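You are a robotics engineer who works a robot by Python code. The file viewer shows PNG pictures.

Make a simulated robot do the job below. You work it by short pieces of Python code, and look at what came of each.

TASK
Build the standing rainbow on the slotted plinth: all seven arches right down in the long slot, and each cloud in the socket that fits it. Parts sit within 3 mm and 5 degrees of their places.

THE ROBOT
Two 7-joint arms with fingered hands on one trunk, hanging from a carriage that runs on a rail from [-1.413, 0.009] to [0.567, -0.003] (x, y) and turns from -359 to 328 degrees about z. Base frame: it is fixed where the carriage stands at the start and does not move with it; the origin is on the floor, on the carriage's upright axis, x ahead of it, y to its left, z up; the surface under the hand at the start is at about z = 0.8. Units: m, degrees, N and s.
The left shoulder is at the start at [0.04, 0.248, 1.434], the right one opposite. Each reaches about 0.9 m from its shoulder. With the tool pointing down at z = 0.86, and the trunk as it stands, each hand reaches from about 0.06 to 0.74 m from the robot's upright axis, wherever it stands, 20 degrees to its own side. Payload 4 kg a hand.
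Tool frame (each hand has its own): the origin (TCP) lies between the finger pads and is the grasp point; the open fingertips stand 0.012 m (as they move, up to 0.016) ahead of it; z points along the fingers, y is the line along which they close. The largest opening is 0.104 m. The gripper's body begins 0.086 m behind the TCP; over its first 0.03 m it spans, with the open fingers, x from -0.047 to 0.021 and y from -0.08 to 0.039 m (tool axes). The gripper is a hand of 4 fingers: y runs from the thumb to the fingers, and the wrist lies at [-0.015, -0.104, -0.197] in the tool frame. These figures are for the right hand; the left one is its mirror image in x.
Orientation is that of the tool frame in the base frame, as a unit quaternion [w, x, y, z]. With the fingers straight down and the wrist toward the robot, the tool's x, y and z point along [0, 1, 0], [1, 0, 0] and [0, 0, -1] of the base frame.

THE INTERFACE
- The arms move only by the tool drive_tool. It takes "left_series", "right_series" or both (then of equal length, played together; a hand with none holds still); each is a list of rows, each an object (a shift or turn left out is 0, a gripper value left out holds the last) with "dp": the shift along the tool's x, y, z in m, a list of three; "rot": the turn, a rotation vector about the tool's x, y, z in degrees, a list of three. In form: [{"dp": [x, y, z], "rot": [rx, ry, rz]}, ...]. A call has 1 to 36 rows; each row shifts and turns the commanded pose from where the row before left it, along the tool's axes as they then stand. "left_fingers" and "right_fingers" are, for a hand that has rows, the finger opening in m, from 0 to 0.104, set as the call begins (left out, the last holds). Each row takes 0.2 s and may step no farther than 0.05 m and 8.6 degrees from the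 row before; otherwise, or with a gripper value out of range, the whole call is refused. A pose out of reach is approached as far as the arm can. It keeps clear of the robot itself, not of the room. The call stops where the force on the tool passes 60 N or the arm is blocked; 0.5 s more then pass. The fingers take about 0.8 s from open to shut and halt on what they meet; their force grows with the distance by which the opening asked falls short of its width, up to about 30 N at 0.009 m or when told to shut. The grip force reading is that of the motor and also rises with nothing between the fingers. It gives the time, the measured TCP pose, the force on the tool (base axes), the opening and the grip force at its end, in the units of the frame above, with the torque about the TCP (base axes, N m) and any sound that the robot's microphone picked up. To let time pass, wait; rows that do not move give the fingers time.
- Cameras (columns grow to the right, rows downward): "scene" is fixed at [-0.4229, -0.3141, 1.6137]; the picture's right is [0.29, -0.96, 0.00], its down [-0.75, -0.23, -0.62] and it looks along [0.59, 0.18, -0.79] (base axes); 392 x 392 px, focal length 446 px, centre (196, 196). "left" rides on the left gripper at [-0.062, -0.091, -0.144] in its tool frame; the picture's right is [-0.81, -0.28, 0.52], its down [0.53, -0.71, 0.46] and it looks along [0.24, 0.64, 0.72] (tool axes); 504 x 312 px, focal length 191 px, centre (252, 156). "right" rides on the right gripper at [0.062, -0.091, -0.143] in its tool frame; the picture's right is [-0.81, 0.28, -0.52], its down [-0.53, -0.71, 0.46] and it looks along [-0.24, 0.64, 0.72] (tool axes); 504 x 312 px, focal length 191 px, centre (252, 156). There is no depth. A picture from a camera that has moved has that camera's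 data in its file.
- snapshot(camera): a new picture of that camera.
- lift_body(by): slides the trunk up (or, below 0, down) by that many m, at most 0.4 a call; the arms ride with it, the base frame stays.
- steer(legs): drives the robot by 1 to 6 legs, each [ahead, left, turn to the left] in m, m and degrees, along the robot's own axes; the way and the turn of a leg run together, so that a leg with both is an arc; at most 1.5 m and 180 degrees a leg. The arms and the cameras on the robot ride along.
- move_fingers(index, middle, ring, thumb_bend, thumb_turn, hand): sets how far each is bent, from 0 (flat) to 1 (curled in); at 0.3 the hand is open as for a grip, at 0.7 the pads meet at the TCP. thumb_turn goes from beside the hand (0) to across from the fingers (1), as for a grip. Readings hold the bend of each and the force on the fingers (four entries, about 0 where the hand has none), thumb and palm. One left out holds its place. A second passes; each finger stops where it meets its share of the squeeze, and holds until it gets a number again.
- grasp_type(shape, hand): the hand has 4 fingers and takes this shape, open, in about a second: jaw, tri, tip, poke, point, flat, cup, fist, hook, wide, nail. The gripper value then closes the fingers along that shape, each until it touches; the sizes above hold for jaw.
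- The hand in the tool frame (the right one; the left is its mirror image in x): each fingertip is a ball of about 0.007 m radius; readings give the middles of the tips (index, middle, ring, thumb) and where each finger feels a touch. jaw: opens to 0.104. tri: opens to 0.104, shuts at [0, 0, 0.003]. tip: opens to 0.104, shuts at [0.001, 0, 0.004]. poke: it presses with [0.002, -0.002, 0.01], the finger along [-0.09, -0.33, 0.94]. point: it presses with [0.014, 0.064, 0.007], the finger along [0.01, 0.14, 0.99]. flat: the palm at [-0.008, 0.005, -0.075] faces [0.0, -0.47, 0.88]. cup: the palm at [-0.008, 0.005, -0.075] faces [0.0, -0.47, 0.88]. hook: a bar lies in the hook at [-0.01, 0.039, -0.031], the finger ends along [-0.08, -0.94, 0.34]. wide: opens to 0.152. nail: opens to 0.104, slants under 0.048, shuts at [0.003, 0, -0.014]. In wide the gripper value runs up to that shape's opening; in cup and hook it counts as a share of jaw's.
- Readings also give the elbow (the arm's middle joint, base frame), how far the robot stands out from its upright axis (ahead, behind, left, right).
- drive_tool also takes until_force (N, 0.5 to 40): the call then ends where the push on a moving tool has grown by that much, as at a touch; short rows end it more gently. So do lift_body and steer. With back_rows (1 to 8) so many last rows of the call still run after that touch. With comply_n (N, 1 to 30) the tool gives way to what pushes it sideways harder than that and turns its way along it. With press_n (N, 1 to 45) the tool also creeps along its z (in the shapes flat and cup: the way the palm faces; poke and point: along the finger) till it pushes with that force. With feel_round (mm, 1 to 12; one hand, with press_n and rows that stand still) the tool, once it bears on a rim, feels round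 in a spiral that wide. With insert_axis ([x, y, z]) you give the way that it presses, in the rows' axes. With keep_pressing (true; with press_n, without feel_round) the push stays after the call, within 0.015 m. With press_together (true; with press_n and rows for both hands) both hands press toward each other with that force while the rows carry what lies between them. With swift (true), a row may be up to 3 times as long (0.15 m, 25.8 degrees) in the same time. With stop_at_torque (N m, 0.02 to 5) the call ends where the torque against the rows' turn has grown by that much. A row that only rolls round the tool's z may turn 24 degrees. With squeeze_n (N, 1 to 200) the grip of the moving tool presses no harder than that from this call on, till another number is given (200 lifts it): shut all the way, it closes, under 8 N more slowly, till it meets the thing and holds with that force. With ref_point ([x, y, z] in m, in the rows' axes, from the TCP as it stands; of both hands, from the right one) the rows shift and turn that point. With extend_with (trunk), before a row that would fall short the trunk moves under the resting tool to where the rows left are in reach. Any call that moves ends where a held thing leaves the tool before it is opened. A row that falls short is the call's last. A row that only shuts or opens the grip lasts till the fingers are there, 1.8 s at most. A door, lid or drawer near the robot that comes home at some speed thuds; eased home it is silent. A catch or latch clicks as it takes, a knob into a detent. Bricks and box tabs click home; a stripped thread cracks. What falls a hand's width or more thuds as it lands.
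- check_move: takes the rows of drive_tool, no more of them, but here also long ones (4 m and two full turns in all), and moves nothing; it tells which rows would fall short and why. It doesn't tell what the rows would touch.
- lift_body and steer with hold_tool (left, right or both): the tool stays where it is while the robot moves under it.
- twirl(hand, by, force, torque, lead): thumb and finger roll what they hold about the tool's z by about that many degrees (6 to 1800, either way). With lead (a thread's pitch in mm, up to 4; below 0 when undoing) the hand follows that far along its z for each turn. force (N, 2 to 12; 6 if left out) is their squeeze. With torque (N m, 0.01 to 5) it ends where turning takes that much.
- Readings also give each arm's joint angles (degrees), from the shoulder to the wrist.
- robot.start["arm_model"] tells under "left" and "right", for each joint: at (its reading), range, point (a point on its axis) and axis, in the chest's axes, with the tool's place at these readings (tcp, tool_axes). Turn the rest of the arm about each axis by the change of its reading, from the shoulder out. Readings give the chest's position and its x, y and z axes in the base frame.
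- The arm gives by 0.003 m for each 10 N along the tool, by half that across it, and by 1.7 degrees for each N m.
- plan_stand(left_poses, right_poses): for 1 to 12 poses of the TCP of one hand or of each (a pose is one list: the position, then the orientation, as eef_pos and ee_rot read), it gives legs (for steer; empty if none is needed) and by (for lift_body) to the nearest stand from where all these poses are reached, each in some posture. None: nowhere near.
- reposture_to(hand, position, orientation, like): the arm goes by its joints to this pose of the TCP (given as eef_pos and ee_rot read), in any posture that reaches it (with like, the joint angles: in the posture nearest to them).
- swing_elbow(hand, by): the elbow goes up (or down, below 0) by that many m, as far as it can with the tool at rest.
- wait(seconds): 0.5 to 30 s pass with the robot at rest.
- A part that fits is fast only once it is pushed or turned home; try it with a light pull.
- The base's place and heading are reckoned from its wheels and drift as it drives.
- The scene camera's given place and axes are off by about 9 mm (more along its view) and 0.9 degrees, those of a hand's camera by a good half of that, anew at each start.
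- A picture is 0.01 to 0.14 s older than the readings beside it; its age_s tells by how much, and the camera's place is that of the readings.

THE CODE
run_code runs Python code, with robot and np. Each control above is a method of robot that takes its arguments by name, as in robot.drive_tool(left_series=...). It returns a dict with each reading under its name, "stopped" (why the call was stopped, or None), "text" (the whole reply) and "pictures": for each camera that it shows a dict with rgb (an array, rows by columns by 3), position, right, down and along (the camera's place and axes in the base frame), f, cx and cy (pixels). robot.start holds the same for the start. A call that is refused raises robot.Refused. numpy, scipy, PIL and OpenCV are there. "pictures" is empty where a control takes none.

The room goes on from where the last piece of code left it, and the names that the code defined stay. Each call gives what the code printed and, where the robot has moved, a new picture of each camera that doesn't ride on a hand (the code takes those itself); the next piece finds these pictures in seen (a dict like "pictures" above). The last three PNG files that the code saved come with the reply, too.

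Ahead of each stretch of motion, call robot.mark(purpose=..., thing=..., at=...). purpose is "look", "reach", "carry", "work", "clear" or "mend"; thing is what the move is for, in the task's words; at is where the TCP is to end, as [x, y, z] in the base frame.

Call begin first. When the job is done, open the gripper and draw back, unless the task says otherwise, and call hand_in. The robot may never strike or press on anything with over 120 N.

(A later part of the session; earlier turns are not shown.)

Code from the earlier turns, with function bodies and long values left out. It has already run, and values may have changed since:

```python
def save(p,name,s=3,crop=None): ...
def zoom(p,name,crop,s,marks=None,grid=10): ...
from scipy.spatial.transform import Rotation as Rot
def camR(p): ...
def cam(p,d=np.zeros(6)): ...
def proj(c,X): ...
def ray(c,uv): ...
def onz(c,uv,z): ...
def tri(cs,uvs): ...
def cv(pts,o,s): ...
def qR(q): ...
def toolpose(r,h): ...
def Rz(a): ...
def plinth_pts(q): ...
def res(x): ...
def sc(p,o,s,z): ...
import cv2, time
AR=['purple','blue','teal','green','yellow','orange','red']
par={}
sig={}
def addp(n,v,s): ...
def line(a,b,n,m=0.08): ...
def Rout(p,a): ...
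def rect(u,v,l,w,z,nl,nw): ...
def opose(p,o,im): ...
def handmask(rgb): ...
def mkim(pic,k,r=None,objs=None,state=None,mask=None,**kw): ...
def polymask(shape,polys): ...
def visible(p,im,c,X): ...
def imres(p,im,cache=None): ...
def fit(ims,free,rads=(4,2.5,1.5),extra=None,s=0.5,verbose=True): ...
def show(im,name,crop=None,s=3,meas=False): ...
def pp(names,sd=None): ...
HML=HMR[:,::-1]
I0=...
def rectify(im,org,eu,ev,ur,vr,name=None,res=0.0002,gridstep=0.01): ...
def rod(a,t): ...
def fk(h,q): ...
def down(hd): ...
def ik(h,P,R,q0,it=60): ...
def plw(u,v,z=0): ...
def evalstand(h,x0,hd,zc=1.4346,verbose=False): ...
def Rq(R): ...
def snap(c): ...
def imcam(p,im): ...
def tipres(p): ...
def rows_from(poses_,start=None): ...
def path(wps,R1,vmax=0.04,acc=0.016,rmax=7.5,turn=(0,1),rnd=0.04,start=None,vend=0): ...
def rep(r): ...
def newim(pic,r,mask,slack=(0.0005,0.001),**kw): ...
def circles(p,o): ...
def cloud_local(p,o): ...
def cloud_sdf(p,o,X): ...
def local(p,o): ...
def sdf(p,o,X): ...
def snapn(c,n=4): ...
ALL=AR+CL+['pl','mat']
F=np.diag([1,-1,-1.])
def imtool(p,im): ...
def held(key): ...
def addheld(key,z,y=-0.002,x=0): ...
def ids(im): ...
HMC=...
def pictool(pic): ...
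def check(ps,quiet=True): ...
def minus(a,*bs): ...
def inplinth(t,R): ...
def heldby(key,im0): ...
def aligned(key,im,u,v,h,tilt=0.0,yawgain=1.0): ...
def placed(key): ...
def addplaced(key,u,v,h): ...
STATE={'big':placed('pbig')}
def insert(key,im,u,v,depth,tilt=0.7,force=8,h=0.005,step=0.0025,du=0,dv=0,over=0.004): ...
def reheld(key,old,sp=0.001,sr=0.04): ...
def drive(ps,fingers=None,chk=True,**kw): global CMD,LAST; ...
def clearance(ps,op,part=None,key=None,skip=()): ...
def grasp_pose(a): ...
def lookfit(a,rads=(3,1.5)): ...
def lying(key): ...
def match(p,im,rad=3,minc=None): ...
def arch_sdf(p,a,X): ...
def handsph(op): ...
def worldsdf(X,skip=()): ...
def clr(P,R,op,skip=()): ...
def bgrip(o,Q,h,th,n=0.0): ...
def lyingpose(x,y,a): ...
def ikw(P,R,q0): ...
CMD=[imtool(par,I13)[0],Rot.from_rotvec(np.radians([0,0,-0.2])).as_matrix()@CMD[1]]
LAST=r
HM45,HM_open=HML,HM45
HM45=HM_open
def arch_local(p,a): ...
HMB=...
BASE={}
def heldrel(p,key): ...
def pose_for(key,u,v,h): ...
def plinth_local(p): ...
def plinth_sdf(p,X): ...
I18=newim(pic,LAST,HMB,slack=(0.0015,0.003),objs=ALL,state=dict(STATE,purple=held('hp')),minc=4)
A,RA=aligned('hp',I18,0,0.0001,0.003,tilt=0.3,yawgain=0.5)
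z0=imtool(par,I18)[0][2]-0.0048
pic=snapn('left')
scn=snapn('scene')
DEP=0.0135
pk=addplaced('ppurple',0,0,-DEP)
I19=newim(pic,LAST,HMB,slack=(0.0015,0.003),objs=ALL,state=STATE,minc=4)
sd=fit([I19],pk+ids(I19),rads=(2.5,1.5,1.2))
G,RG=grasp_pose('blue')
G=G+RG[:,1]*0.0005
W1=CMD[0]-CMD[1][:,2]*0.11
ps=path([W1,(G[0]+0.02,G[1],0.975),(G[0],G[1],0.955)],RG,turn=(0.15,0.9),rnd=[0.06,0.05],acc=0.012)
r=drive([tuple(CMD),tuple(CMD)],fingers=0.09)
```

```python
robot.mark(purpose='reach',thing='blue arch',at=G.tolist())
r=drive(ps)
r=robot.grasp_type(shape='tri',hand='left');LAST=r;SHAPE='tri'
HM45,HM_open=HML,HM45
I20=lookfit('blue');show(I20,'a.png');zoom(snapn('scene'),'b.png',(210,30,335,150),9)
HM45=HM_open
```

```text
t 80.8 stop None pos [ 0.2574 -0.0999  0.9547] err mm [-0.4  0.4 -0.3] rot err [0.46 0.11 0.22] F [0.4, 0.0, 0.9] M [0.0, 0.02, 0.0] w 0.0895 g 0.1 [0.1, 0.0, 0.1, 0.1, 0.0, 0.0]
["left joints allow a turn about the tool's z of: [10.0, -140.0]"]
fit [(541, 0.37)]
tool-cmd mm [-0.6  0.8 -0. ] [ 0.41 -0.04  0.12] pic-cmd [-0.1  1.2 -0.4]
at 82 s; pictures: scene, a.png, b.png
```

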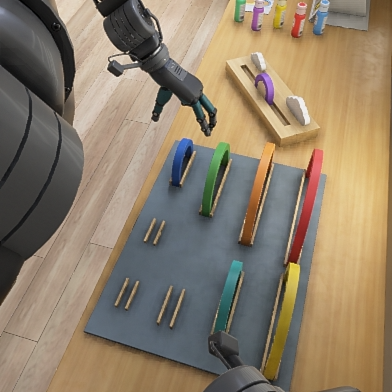

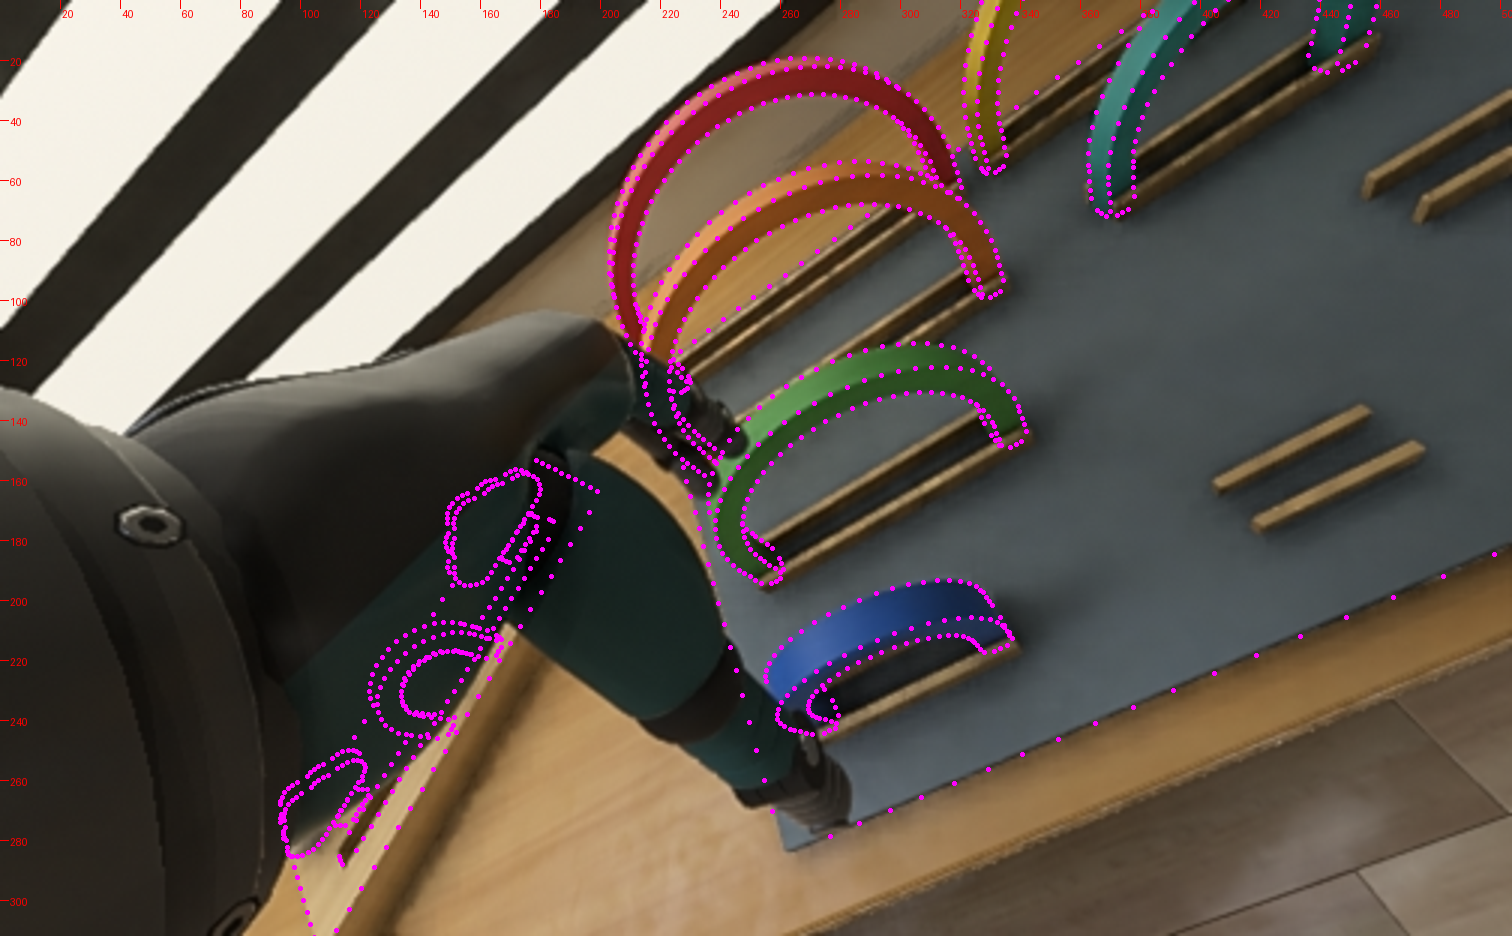

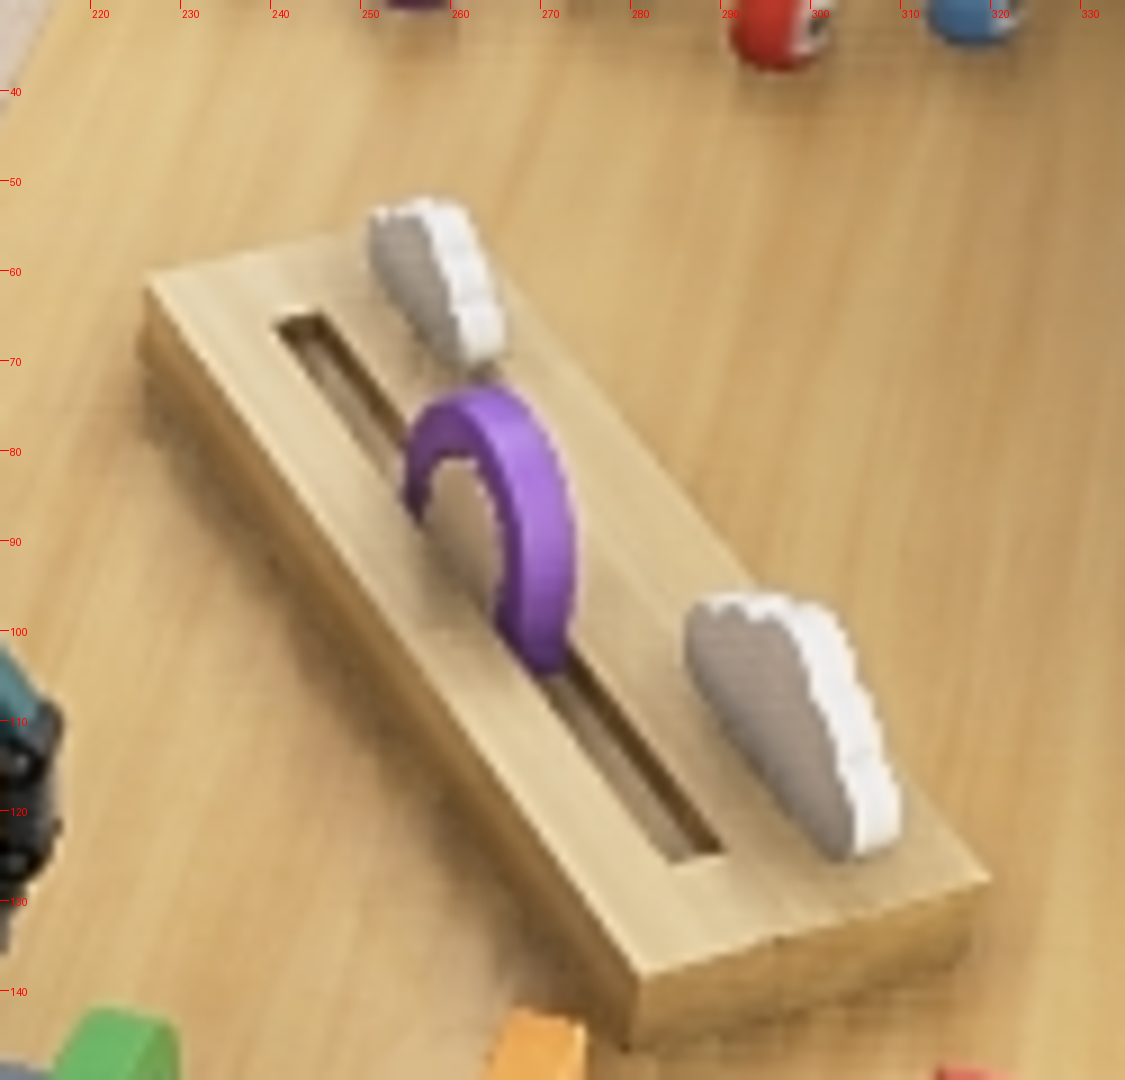

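```python
def sync(im,rg=0.7):
    global CMD
    t,R=imtool(par,im);t2,R2=toolpose(LAST,'left')
    rv=0.5*(Rot.from_matrix(R@CMD[1].T).as_rotvec()+Rot.from_matrix(R2@CMD[1].T).as_rotvec())
    CMD=[0.75*t+0.25*t2,Rot.from_rotvec(rg*rv).as_matrix()@CMD[1]]
def grip(a,im):
    sync(im);G,RG=grasp_pose(a);G=G+RG[:,1]*0.0005
    robot.mark(purpose='reach',thing=a+' arch',at=G.tolist())
    r=drive(path([G],RG,acc=0.012),fingers=0.04)
    assert np.linalg.norm(r['left_force'])<3
    r=drive([tuple(CMD)],fingers=0.0,squeeze_n=22)
    print(r['left_fingertips'],r.get('left_touch'))
    return snapn('left')
pic=grip('blue',I20)
I21=newim(pic,LAST,HMC,slack=(0.0012,0.002),objs=ALL,state=STATE,minc=4)
show(I21,'a.png',(150,80,400,312),5)
```

```text
t 83.5 stop None pos [ 0.2571 -0.1012  0.8865] err mm [-0.7 -0.9  0.2] rot err [-0.11  0.    0.1 ] F [0.3, 0.1, 1.4] M [-0.02, -0.01, 0.02] w 0.0408 g 0.1 [0.0, 0.0, 0.1, 0.0, 0.0, 0.0]
["left joints allow a turn about the tool's z of: [20.0, -160.0]"]
t 85.4 stop None pos [ 0.259  -0.1019  0.8874] err mm [ 1.2 -1.6  1.1] rot err [-0.11  0.    0.1 ] F [0.3, -0.1, 1.1] M [0.0, 0.03, -0.02] w 0.012 g 21.6 [10.6, 10.2, 0.1, 0.1, 20.7, 0.1]
["left joints allow a turn about the tool's z of: [20.0, -160.0]"]
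[[-0.0086, 0.0119, 0.0045], [0.0085, 0.0121, 0.004], [0.0252, -0.0073, -0.061], [-0.0001, -0.0151, 0.0026]] [[-0.0083, 0.0083, 0.0034], [0.0091, 0.0078, 0.004], None, [-0.0009, -0.0107, 0.0024]]
at 85 s; pictures: scene, a.png
```

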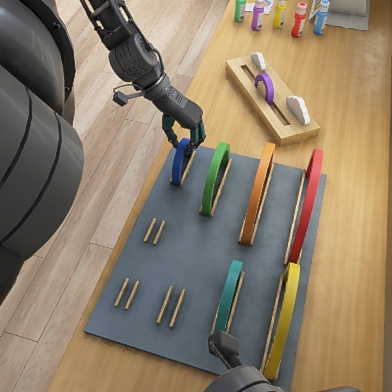

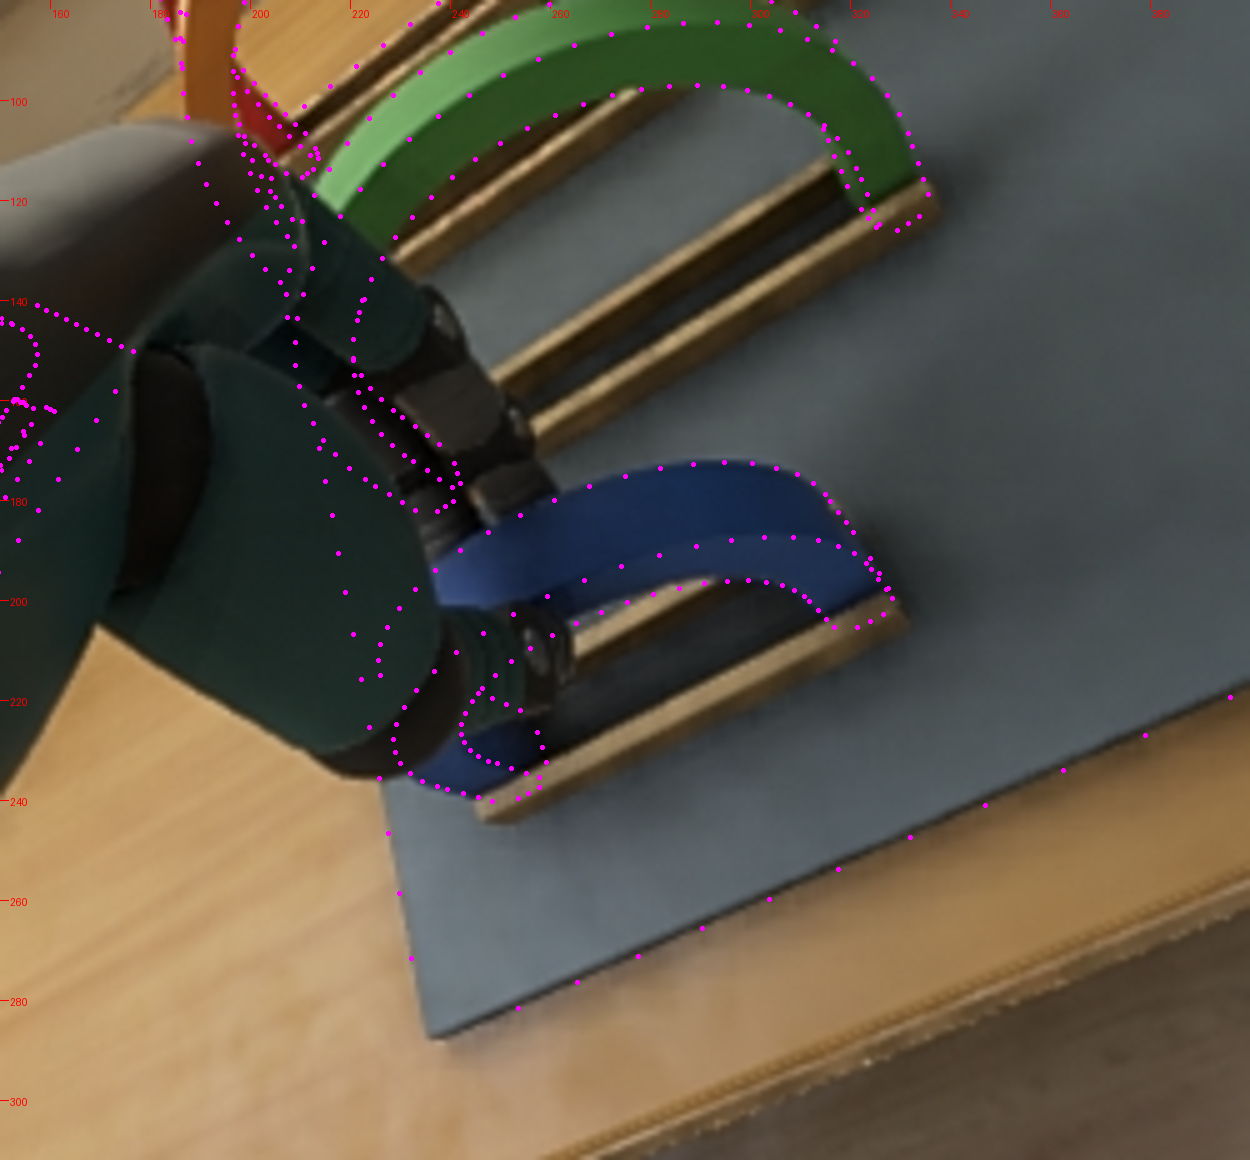

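```python
def inhand(a,im):
    fit([im],ids(im),rads=(2.5,1.2));t,R=imtool(par,im);o_,Q_=opose(par,a,im);key='h'+a
    a0=R.T@(o_-t);ks=addheld(key,a0[2],a0[1],a0[0]);BASE[key]=R.T@Q_
    sig[key+'.x']=(a0[0],0.0005);sig[key+'.z']=(a0[2],0.0005);sig[key+'.y']=(a0[1],0.0015);sig[key+'.ry']=(0,0.008);sig[key+'.rx']=(0,0.04);sig[key+'.rz']=(0,0.03)
    print('in hand',a0,np.degrees(Rot.from_matrix(BASE[key]@F).as_rotvec()),'tool-cmd',t-CMD[0],np.degrees(Rot.from_matrix(R@CMD[1].T).as_rotvec()))
    return key,ks
key,hk=inhand('blue',I21)
Qp=Rz(par['pl.a'])
H,RH=pose_for(key,0,0,0.035)
ps=path([CMD[0]+[0,0,0.11],(H[0],H[1],0.997),H],RH,turn=(0.2,0.8),rnd=[0.08,0.04],acc=0.012)
print(len(ps),clearance(ps,0.018,'blue',key),check(ps))
```

```text
fit [(362, 0.43)]
in hand [-0.0006 -0.0015  0.0789] [ 0.3296 -0.1229  0.0631] tool-cmd [ 0.0004 -0.0006 -0.0001] [-0.3329 -0.1136  0.0631]
15 ['2mat', '12mat', '33mat', '59h:green', '51green', '34green', '32green', '48green', '74green', '61pl', '46purple', '35purple', '21purple', '10purple', '6purple'] True
at 85 s; pictures: scene
```

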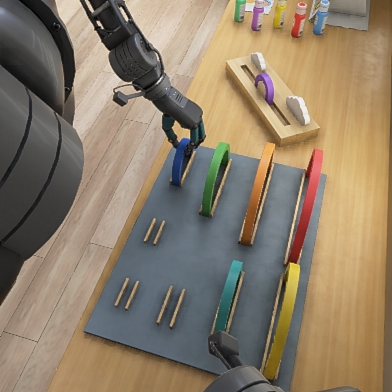

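```python
H,RH=pose_for(key,0,0,0.039)
ps=path([CMD[0]+[0,0,0.115],(H[0],H[1],1.0),H],RH,turn=(0.2,0.8),rnd=[0.08,0.04],acc=0.012)
robot.mark(purpose='carry',thing='blue arch',at=(H-[0,0,0.0525]).tolist())
r=drive(ps);print(r.get('left_touch'))
def scenemask(t,R,op=0.018):
    c=imcam(par,I0[0]);hs=handsph(op);m=np.zeros((392,392),np.uint8);X=hs[:,:3]@R.T+t
    for x_,rr,uv in zip(X,hs[:,3],proj(c,X)): cv2.circle(m,(int(uv[0]),int(uv[1])),int(np.ceil(rr*c[2]/np.linalg.norm(x_-c[0])+2)),1,-1)
    return m>0
def measure(a,key,ks,rads=(3,2,1.2),crop=None,usescene=True):
    pic=snapn('left');scn=snapn('scene')
    im=newim(pic,LAST,HMC,slack=(0.0015,0.003),objs=ALL,state=dict(STATE,**{a:held(key)}),minc=4)
    pl_=[o for o in AR if o in STATE]
    js=mkim(scn,'scene',objs=[a,'pl','big','small']+pl_,state=dict(STATE,**{a:heldby(key,im)}),mask=scenemask(*pictool(pic)),wt=0.7)
    fr=ks+ids(im)
    if pl_: fr=fr+['p'+pl_[-1]+'.'+n for n in 'u v h rx ry rz'.split()]
    sd=fit([im,js] if usescene else [im],fr,rads=rads);pp(fr,sd)
    t,R=held(key)(par,im);p_,e_=inplinth(t,R);Rm=Rout(par,a)-par['w']/2
    print('centre',p_,'rot',e_,'feet',[np.round(inplinth(t+R@[s*Rm,0,0],R)[0]*1000,1) for s in (-1,1)])
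    print('tool-cmd',imtool(par,im)[0]-CMD[0],np.degrees(Rot.from_matrix(imtool(par,im)[1]@CMD[1].T).as_rotvec()))
    show(im,'a.png',crop or (170,120,420,312),6);show(js,'b.png',(215,15,335,145),9)
    return im,js
I22,J22=measure('blue',key,hk)
```

```text
t 88.8 stop None pos [ 0.5576 -0.2379  0.9496] err mm [-1.9 -0.6 -2.4] rot err [-0.03 -0.14  0.11] F [-0.3, -0.6, -0.5] M [-0.01, 0.0, -0.03] w 0.0112 g 22.5 [10.2, 10.6, 0.1, 0.1, 20.9, 0.0]
["left joints allow a turn about the tool's z of: [10.0, -160.0]"]
[[-0.0082, 0.0081, 0.0032], [0.0082, 0.0073, 0.0037], None, [0.0, -0.0095, 0.0016]]
fit [(326, 0.36), (335, 0.29)]
hblue.x=-0.0001(0.3)  hblue.y=-0.0012(0.2)  hblue.z=0.0787(0.4)  hblue.rx=0.0174(3.8)  hblue.ry=0.0188(4.6)  hblue.rz=-0.0168(2.9)  i30.0=-0.0013(0.5)  i30.1=-0.0006(0.5)  i30.2=-0.0001(0.2)  i30.3=0.0008(1.6)  i30.4=0.0013(1.6)  i30.5=-0.0016(0.8)  ppurple.u=0.0004(0.4)  ppurple.v=-0.0001(0.5)  ppurple.h=-0.0140(0.7)  ppurple.rx=0.0071(9.0)  ppurple.ry=0.0020(9.6)  ppurple.rz=-0.0031(5.4)
centre [0.0019 0.0018 0.0377] rot [ 0.8893 -1.1115  0.9943] feet [array([-45.2,   0.9,  36.7]), array([49. ,  2.6, 38.6])]
tool-cmd [-0.0006  0.0006 -0.0016] [-0.0613 -0.0999  0.0233]
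at 89 s; pictures: scene, a.png, b.png
```

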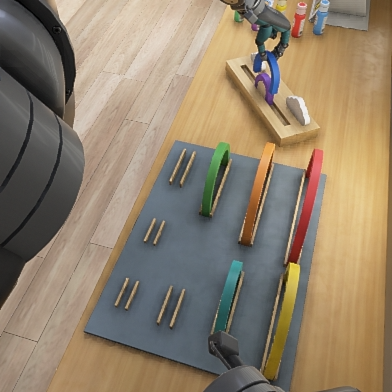

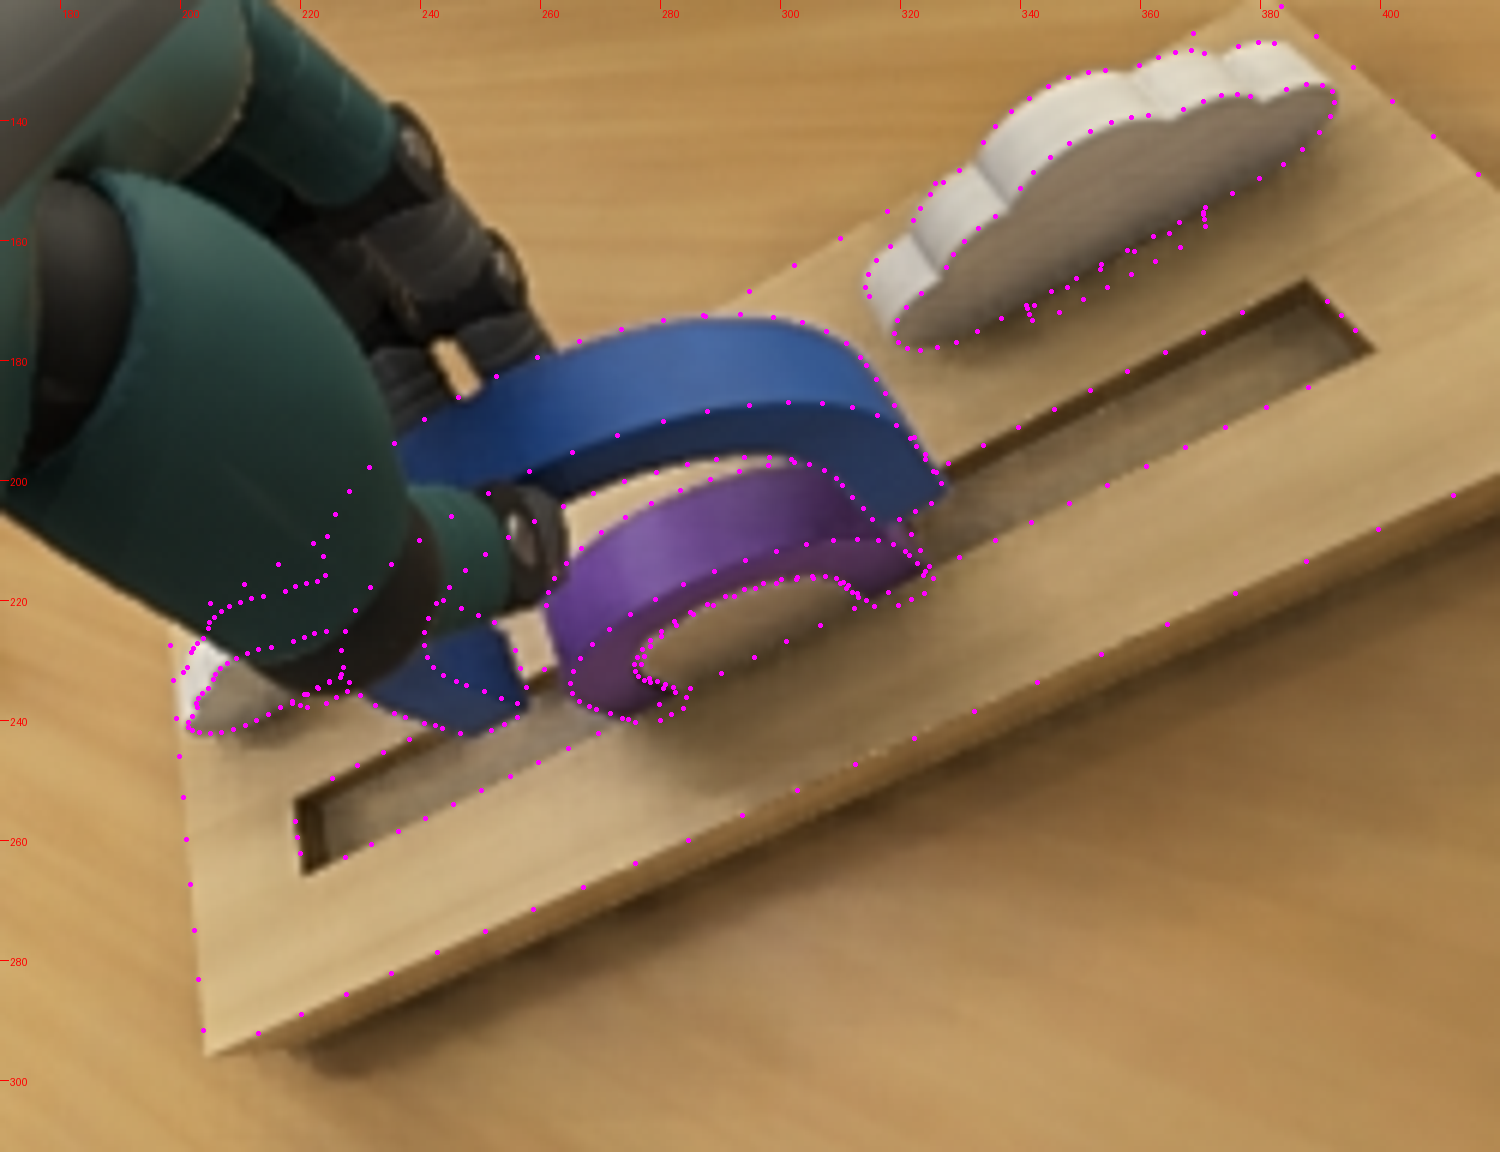

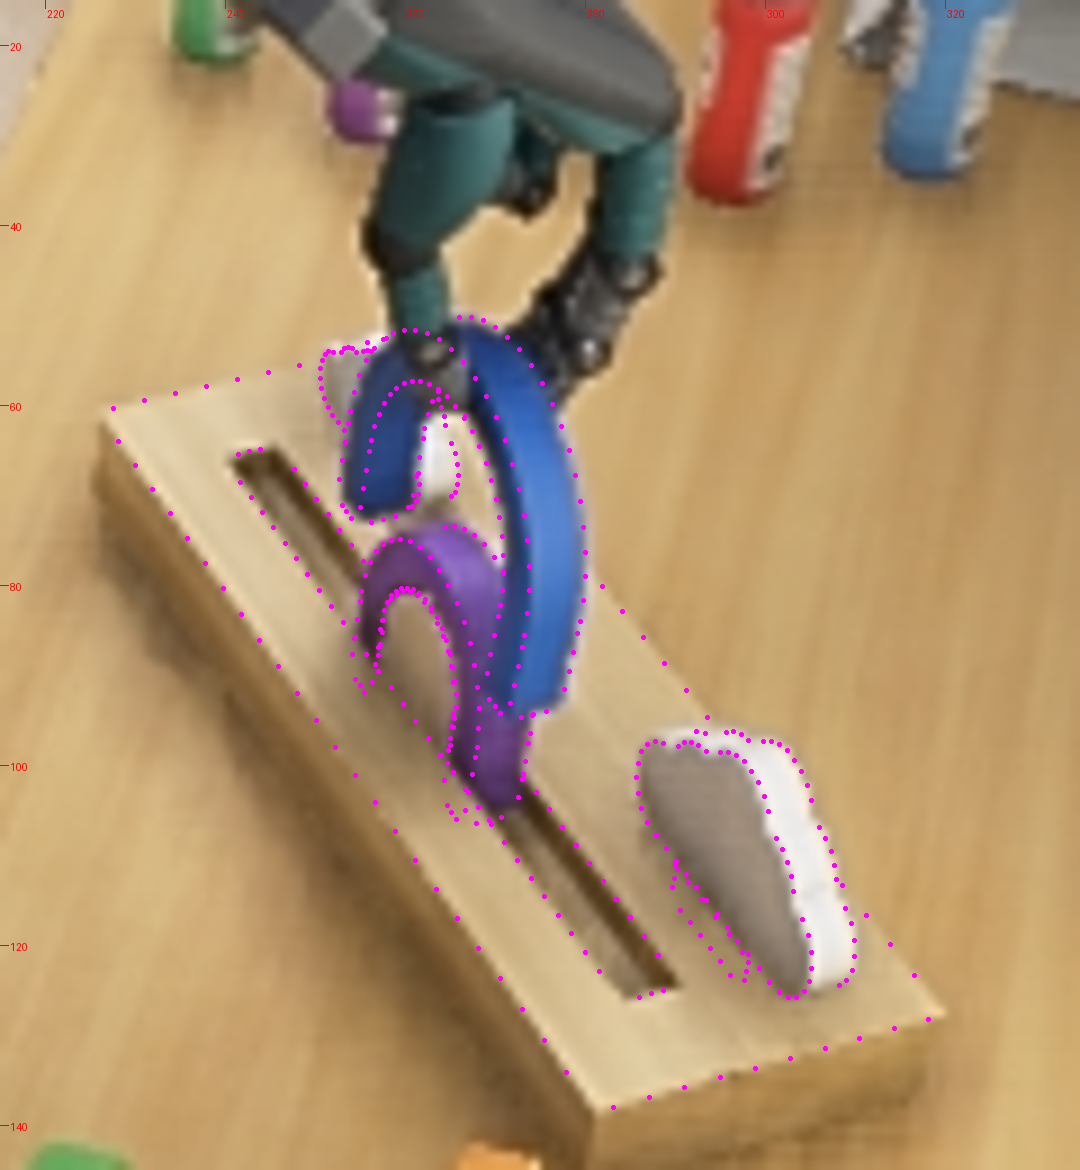

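```python
def lower(a,key,im,u=0,tilt=0.8,h=0.004,h1=0.028):
    A0,RA=aligned(key,im,u,0,h1,tilt=tilt);A,RA=aligned(key,im,u,0,h,tilt=tilt)
    ps=[(CMD[0]+(A0-CMD[0])*[.7,.7,.4],CMD[1]@Rot.from_rotvec(0.7*Rot.from_matrix(CMD[1].T@RA).as_rotvec()).as_matrix()),(A0,RA)]
    n=int(np.ceil((h1-h)/0.005));ps+=[(A0+(A-A0)*k/n,RA) for k in range(1,n+1)]
    return drive(ps,until_force=4)
r=lower('blue',key,I22,u=0.0002)
I23,J23=measure('blue',key,hk,rads=(2,1.2))
```

```text
t 90.7 stop None pos [ 0.5589 -0.2383  0.917 ] err mm [-0.7 -0.1 -1.4] rot err [0.03 0.19 0.27] F [-0.4, 0.5, -1.4] M [0.01, -0.01, 0.03] w 0.0108 g 22.2 [10.4, 9.6, 0.0, 0.0, 20.4, 0.0]
["left joints allow a turn about the tool's z of: [10.0, -150.0]"]
fit [(317, 0.37), (285, 0.34)]
hblue.x=0.0004(0.3)  hblue.y=-0.0019(0.2)  hblue.z=0.0790(0.4)  hblue.rx=-0.0053(4.0)  hblue.ry=0.0126(5.1)  hblue.rz=0.0152(3.0)  i31.0=-0.0008(0.4)  i31.1=-0.0003(0.4)  i31.2=0.0000(0.2)  i31.3=-0.0006(1.8)  i31.4=0.0013(1.5)  i31.5=-0.0010(0.7)  ppurple.u=0.0007(0.4)  ppurple.v=-0.0002(0.6)  ppurple.h=-0.0138(0.8)  ppurple.rx=-0.0000(9.8)  ppurple.ry=0.0029(9.6)  ppurple.rz=0.0025(6.0)
centre [ 0.     -0.0016  0.0042] rot [-0.8691  0.3252 -1.644 ] feet [array([-47.1,  -0.2,   4.4]), array([47.1, -2.9,  3.9])]
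tool-cmd [-0.0001 -0.     -0.0011] [0.0282 0.2258 0.2079]
at 91 s; pictures: scene, a.png, b.png
```

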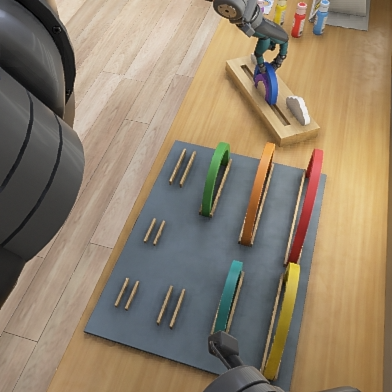

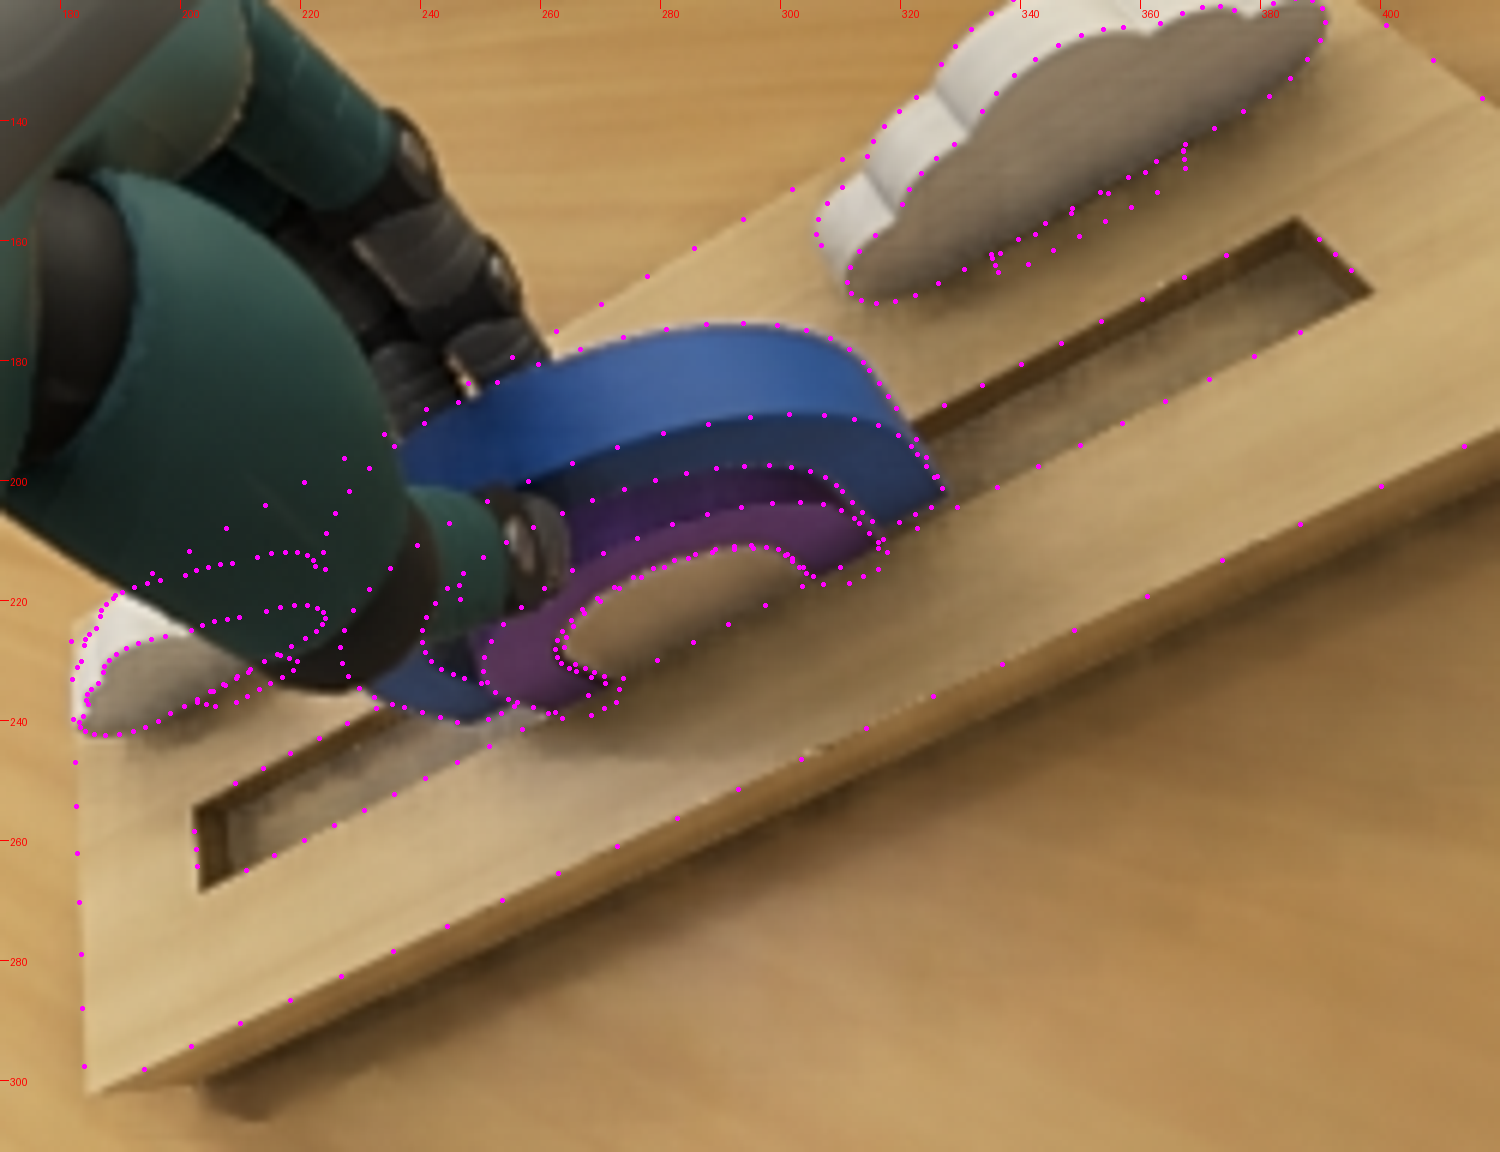

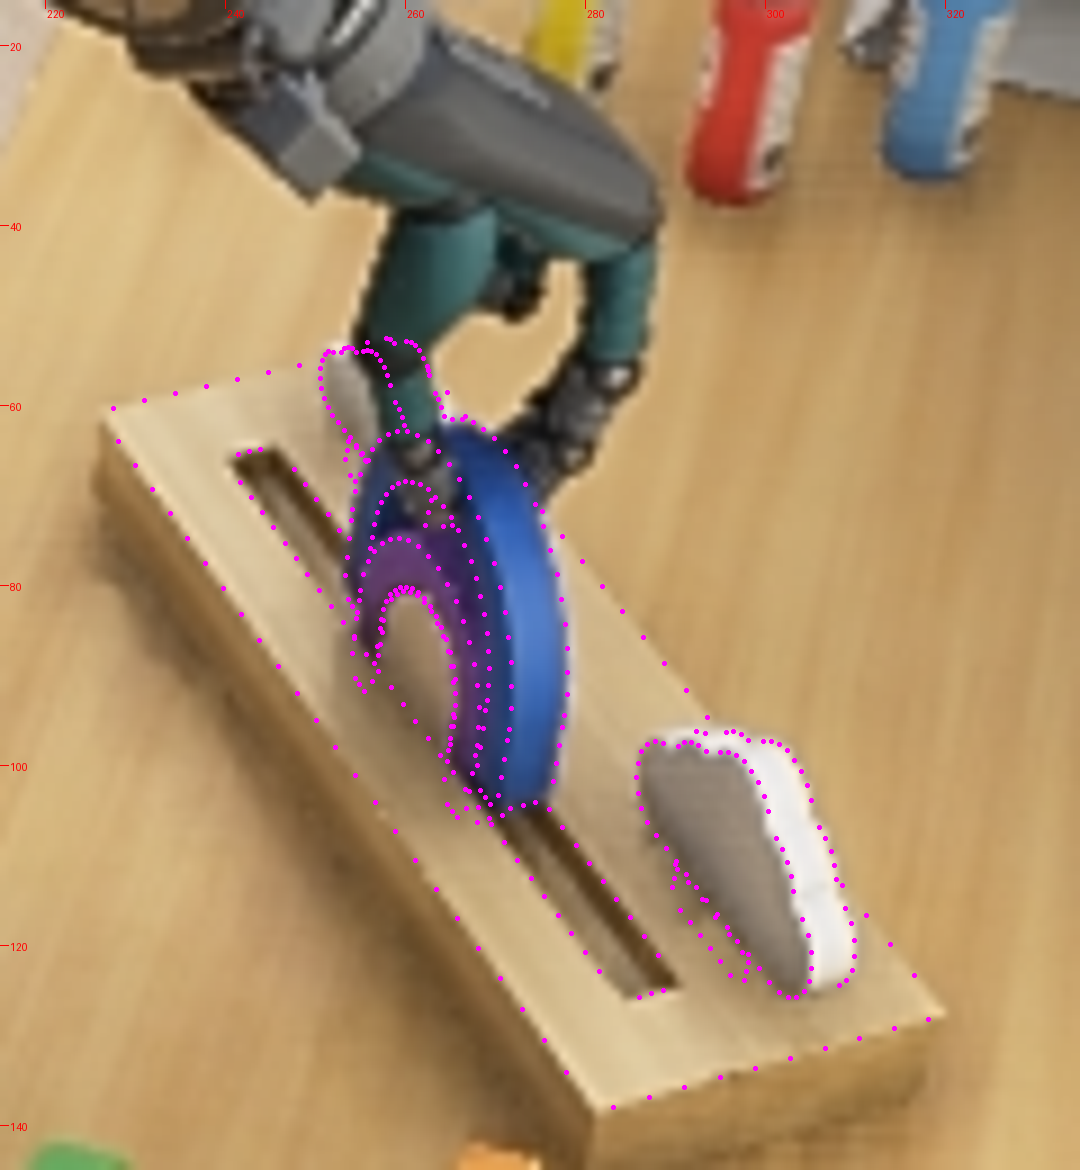

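```python
def seat(a,key,im,u=0,tilt=0.5,force=4,h=0.0035,v=0):
    A,RA=aligned(key,im,u,v,h,tilt=tilt)
    z0=imtool(par,im)[0][2]-inplinth(*held(key)(par,im))[0][2]
    big=np.linalg.norm((A-CMD[0])[:2])>0.001 or Rot.from_matrix(RA@CMD[1].T).magnitude()*Rout(par,a)>0.001
    ps=[(A,RA)]*(2 if big else 1)+[(A-[0,0,0.002*k],RA) for k in range(1,12)]
    r=drive(ps,until_force=force)
    print('depth',round(z0-CMD[0][2],4),r.get('left_touch'))
    return r,z0-CMD[0][2]
r,d=seat('blue',key,I23,u=0.0003)
pic=snapn('left');zoom(pic,'a.png',(170,120,420,312),6);zoom(snapn('scene'),'b.png',(215,15,335,145),9)
```

```text
t 94.0 stop stopped in row 13 (left hand): the force on the tool changed by as much as was asked; the commanded pose now lies on the row's line, as far along as the tool got pos [ 0.5574 -0.2378  0.9   ] err mm [ 0.1 -0.5  0.3] rot err [-0.31  0.11  0.07] F [0.1, 0.3, 1.8] M [0.03, -0.03, 0.03] w 0.0106 g 22.3 [10.6, 10.1, 0.0, 0.0, 20.9, 0.0]
["left joints allow a turn about the tool's z of: [10.0, -140.0]", "stopped in row 13 (left hand): the force on the tool changed by as much as was asked; the commanded pose now lies on the row's line, as far along as the tool got"]
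depth 0.0134 [[-0.007, 0.0076, 0.0038], [0.0089, 0.0077, 0.0035], None, [0.0015, -0.0108, 0.003]]
at 94 s; pictures: scene, a.png, b.png
```

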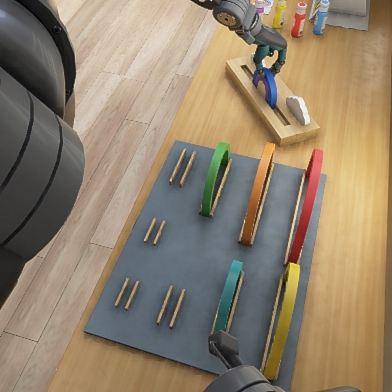

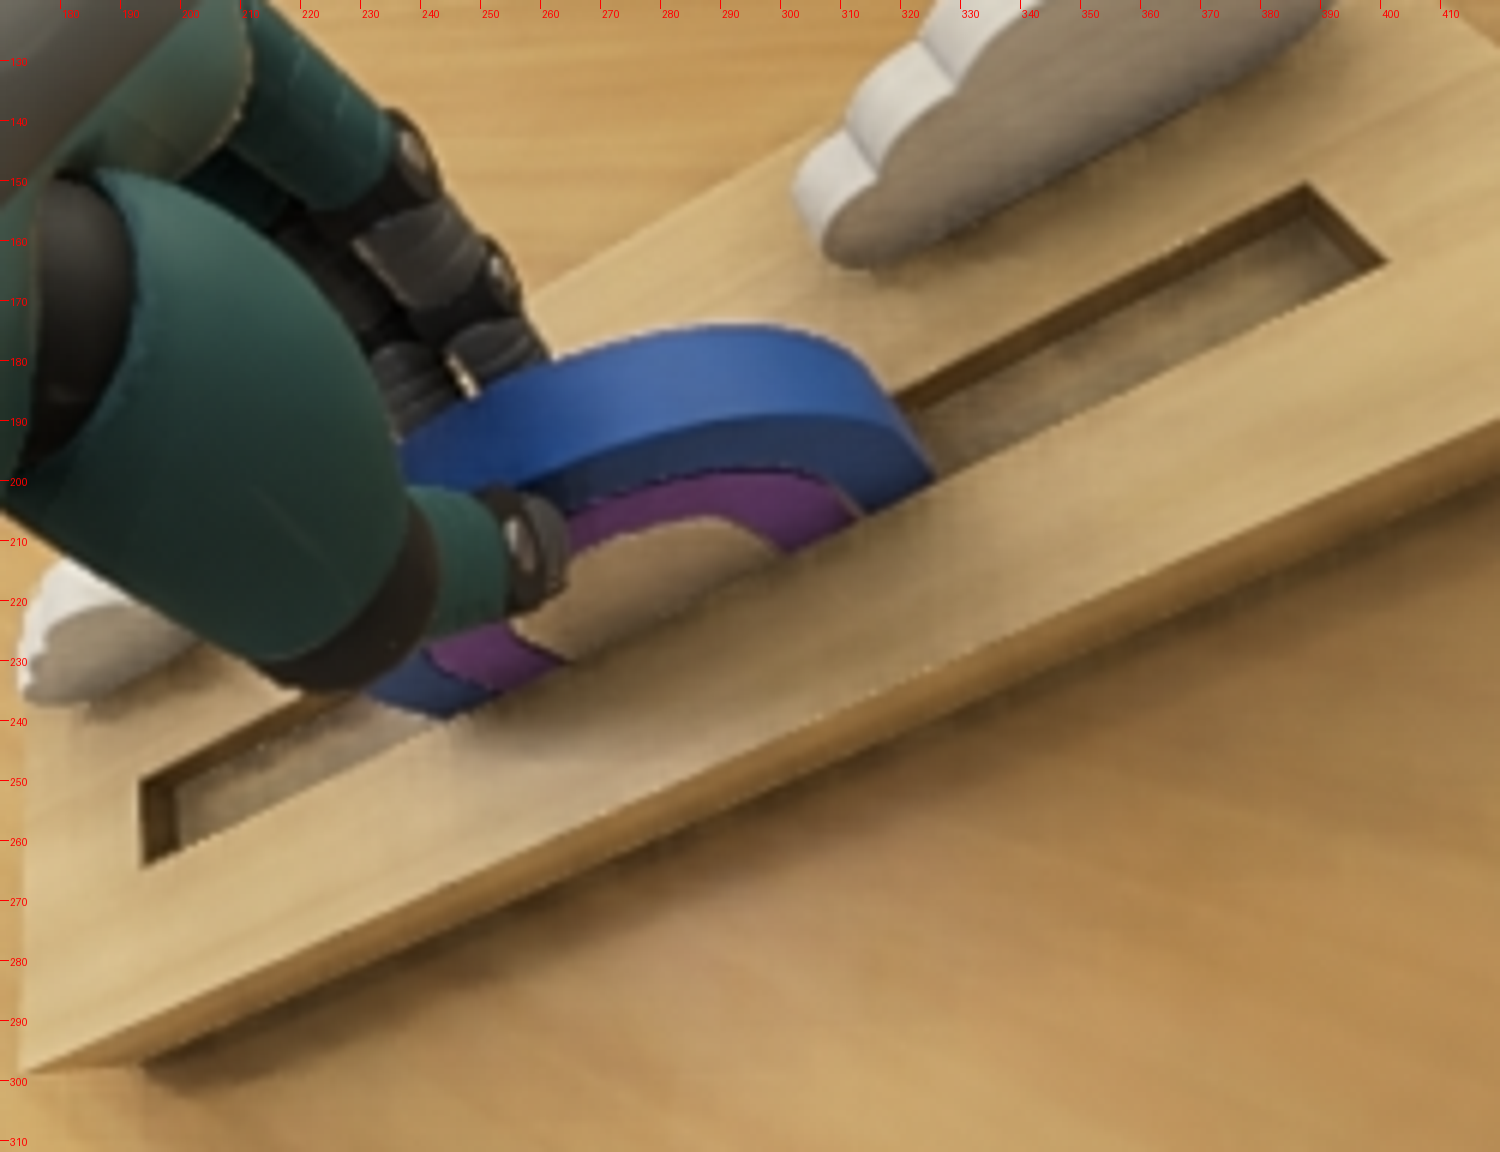

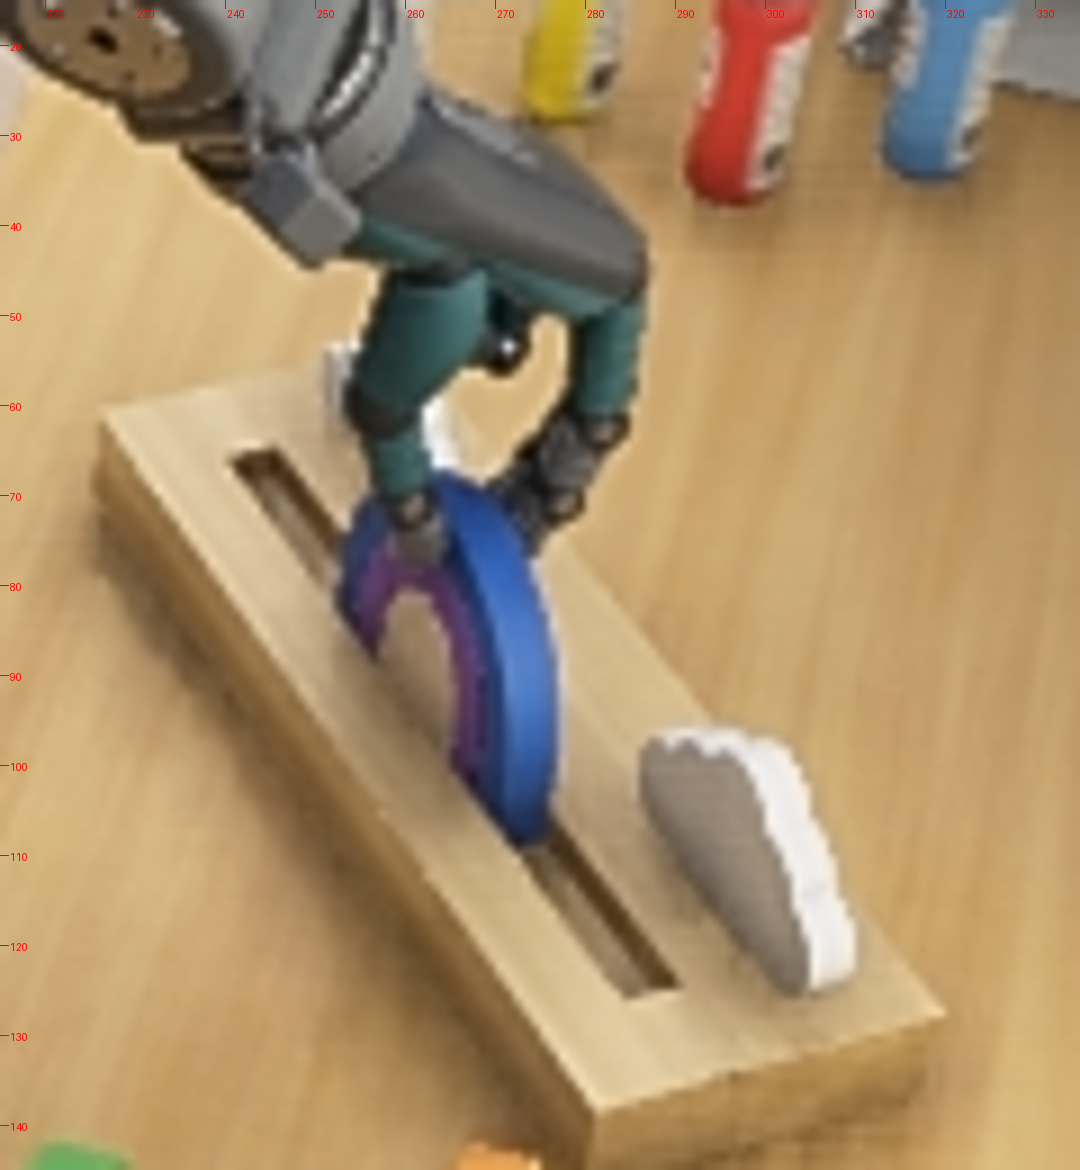

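```python
def after_seat(a,pic):
    STATE[a]=placed('p'+a);pk=addplaced('p'+a,0,0,-0.0138)
    im=newim(pic,LAST,HMC,slack=(0.0015,0.003),objs=ALL,state=STATE,minc=4)
    sd=fit([im],pk+ids(im),rads=(2.5,1.5,1.2));pp(pk,sd)
    print('tool-cmd',imtool(par,im)[0]-CMD[0],np.degrees(Rot.from_matrix(imtool(par,im)[1]@CMD[1].T).as_rotvec()))
    CMD[0]=0.5*(CMD[0]+imtool(par,im)[0]);return im
def plan_reach(a,zfly,via=()):
    G,RG=grasp_pose(a);G=G+RG[:,1]*0.0005
    wps=[(CMD[0][0],CMD[0][1],zfly)]+list(via)+[(G[0],G[1],zfly),G+[0,0,0.026]]
    ps=path(wps,RG,turn=(0.12,0.8),rnd=[0.7*(zfly-CMD[0][2])]+[0.1]*len(via)+[0.06],acc=0.012)
    print(len(ps),clearance(ps,0.04),check(ps));return ps,G
I24=after_seat('blue',pic)
ps,G=plan_reach('teal',0.995)
```

```text
fit [(276, 0.35)]
pblue.u=-0.0003(0.3)  pblue.v=-0.0002(0.5)  pblue.h=-0.0146(0.9)  pblue.rx=0.0040(9.3)  pblue.ry=0.0013(9.4)  pblue.rz=0.0031(4.3)
tool-cmd [ 0.0014 -0.0005  0.0007] [-0.4337  0.0945  0.0533]
22 ['10h:blue', '12h:blue', '26h:blue', '51h:blue', '76h:blue', '91h:blue', '98h:big', '98h:big', '84h:orange', '60h:orange', '42h:orange', '32h:orange', '31h:orange', '32h:orange', '41h:orange', '58h:orange', '82h:orange', '83h:teal', '64h:teal', '39h:teal', '23h:teal', '18h:teal'] True
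at 94 s; pictures: scene
```

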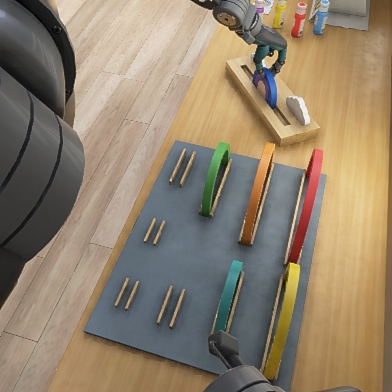

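```python
def release_reach(a,b,ps,G):
    robot.mark(purpose='clear',thing=a+' arch',at=(CMD[0]+[0,0,0.06]).tolist())
    r=drive([tuple(CMD)],fingers=0.04)
    assert r['left_grasp_force']<1
    robot.mark(purpose='reach',thing=b+' arch',at=G.tolist())
    r=drive(ps)
    im=lookfit(b);show(im,'a.png');return im
I25=release_reach('blue','teal',ps,G)
```

```text
t 95.5 stop None pos [ 0.5571 -0.2371  0.8991] err mm [-0.8  0.5 -1. ] rot err [-0.31  0.11  0.07] F [0.0, -0.3, -1.2] M [0.04, -0.01, 0.02] w 0.0399 g 0.1 [0.0, 0.0, 0.1, 0.1, 0.0, 0.0]
["left joints allow a turn about the tool's z of: [10.0, -140.0]"]
t 100.4 stop None pos [-0.0477 -0.2833  0.9283] err mm [ 0.  -1.   0.3] rot err [-0.23  0.   -0.13] F [-0.8, 0.6, 0.5] M [0.0, 0.01, -0.02] w 0.0402 g 0.0 [0.1, 0.1, 0.1, 0.0, 0.0, 0.0]
["left joints allow a turn about the tool's z of: [240.0, -70.0]"]
fit [(202, 0.36)]
tool-cmd mm [ 0.9 -1.6 -0.4] [-0.36  0.01 -0.07] pic-cmd [ 1.3 -1.4 -0.7]
at 100 s; pictures: scene, a.png
```

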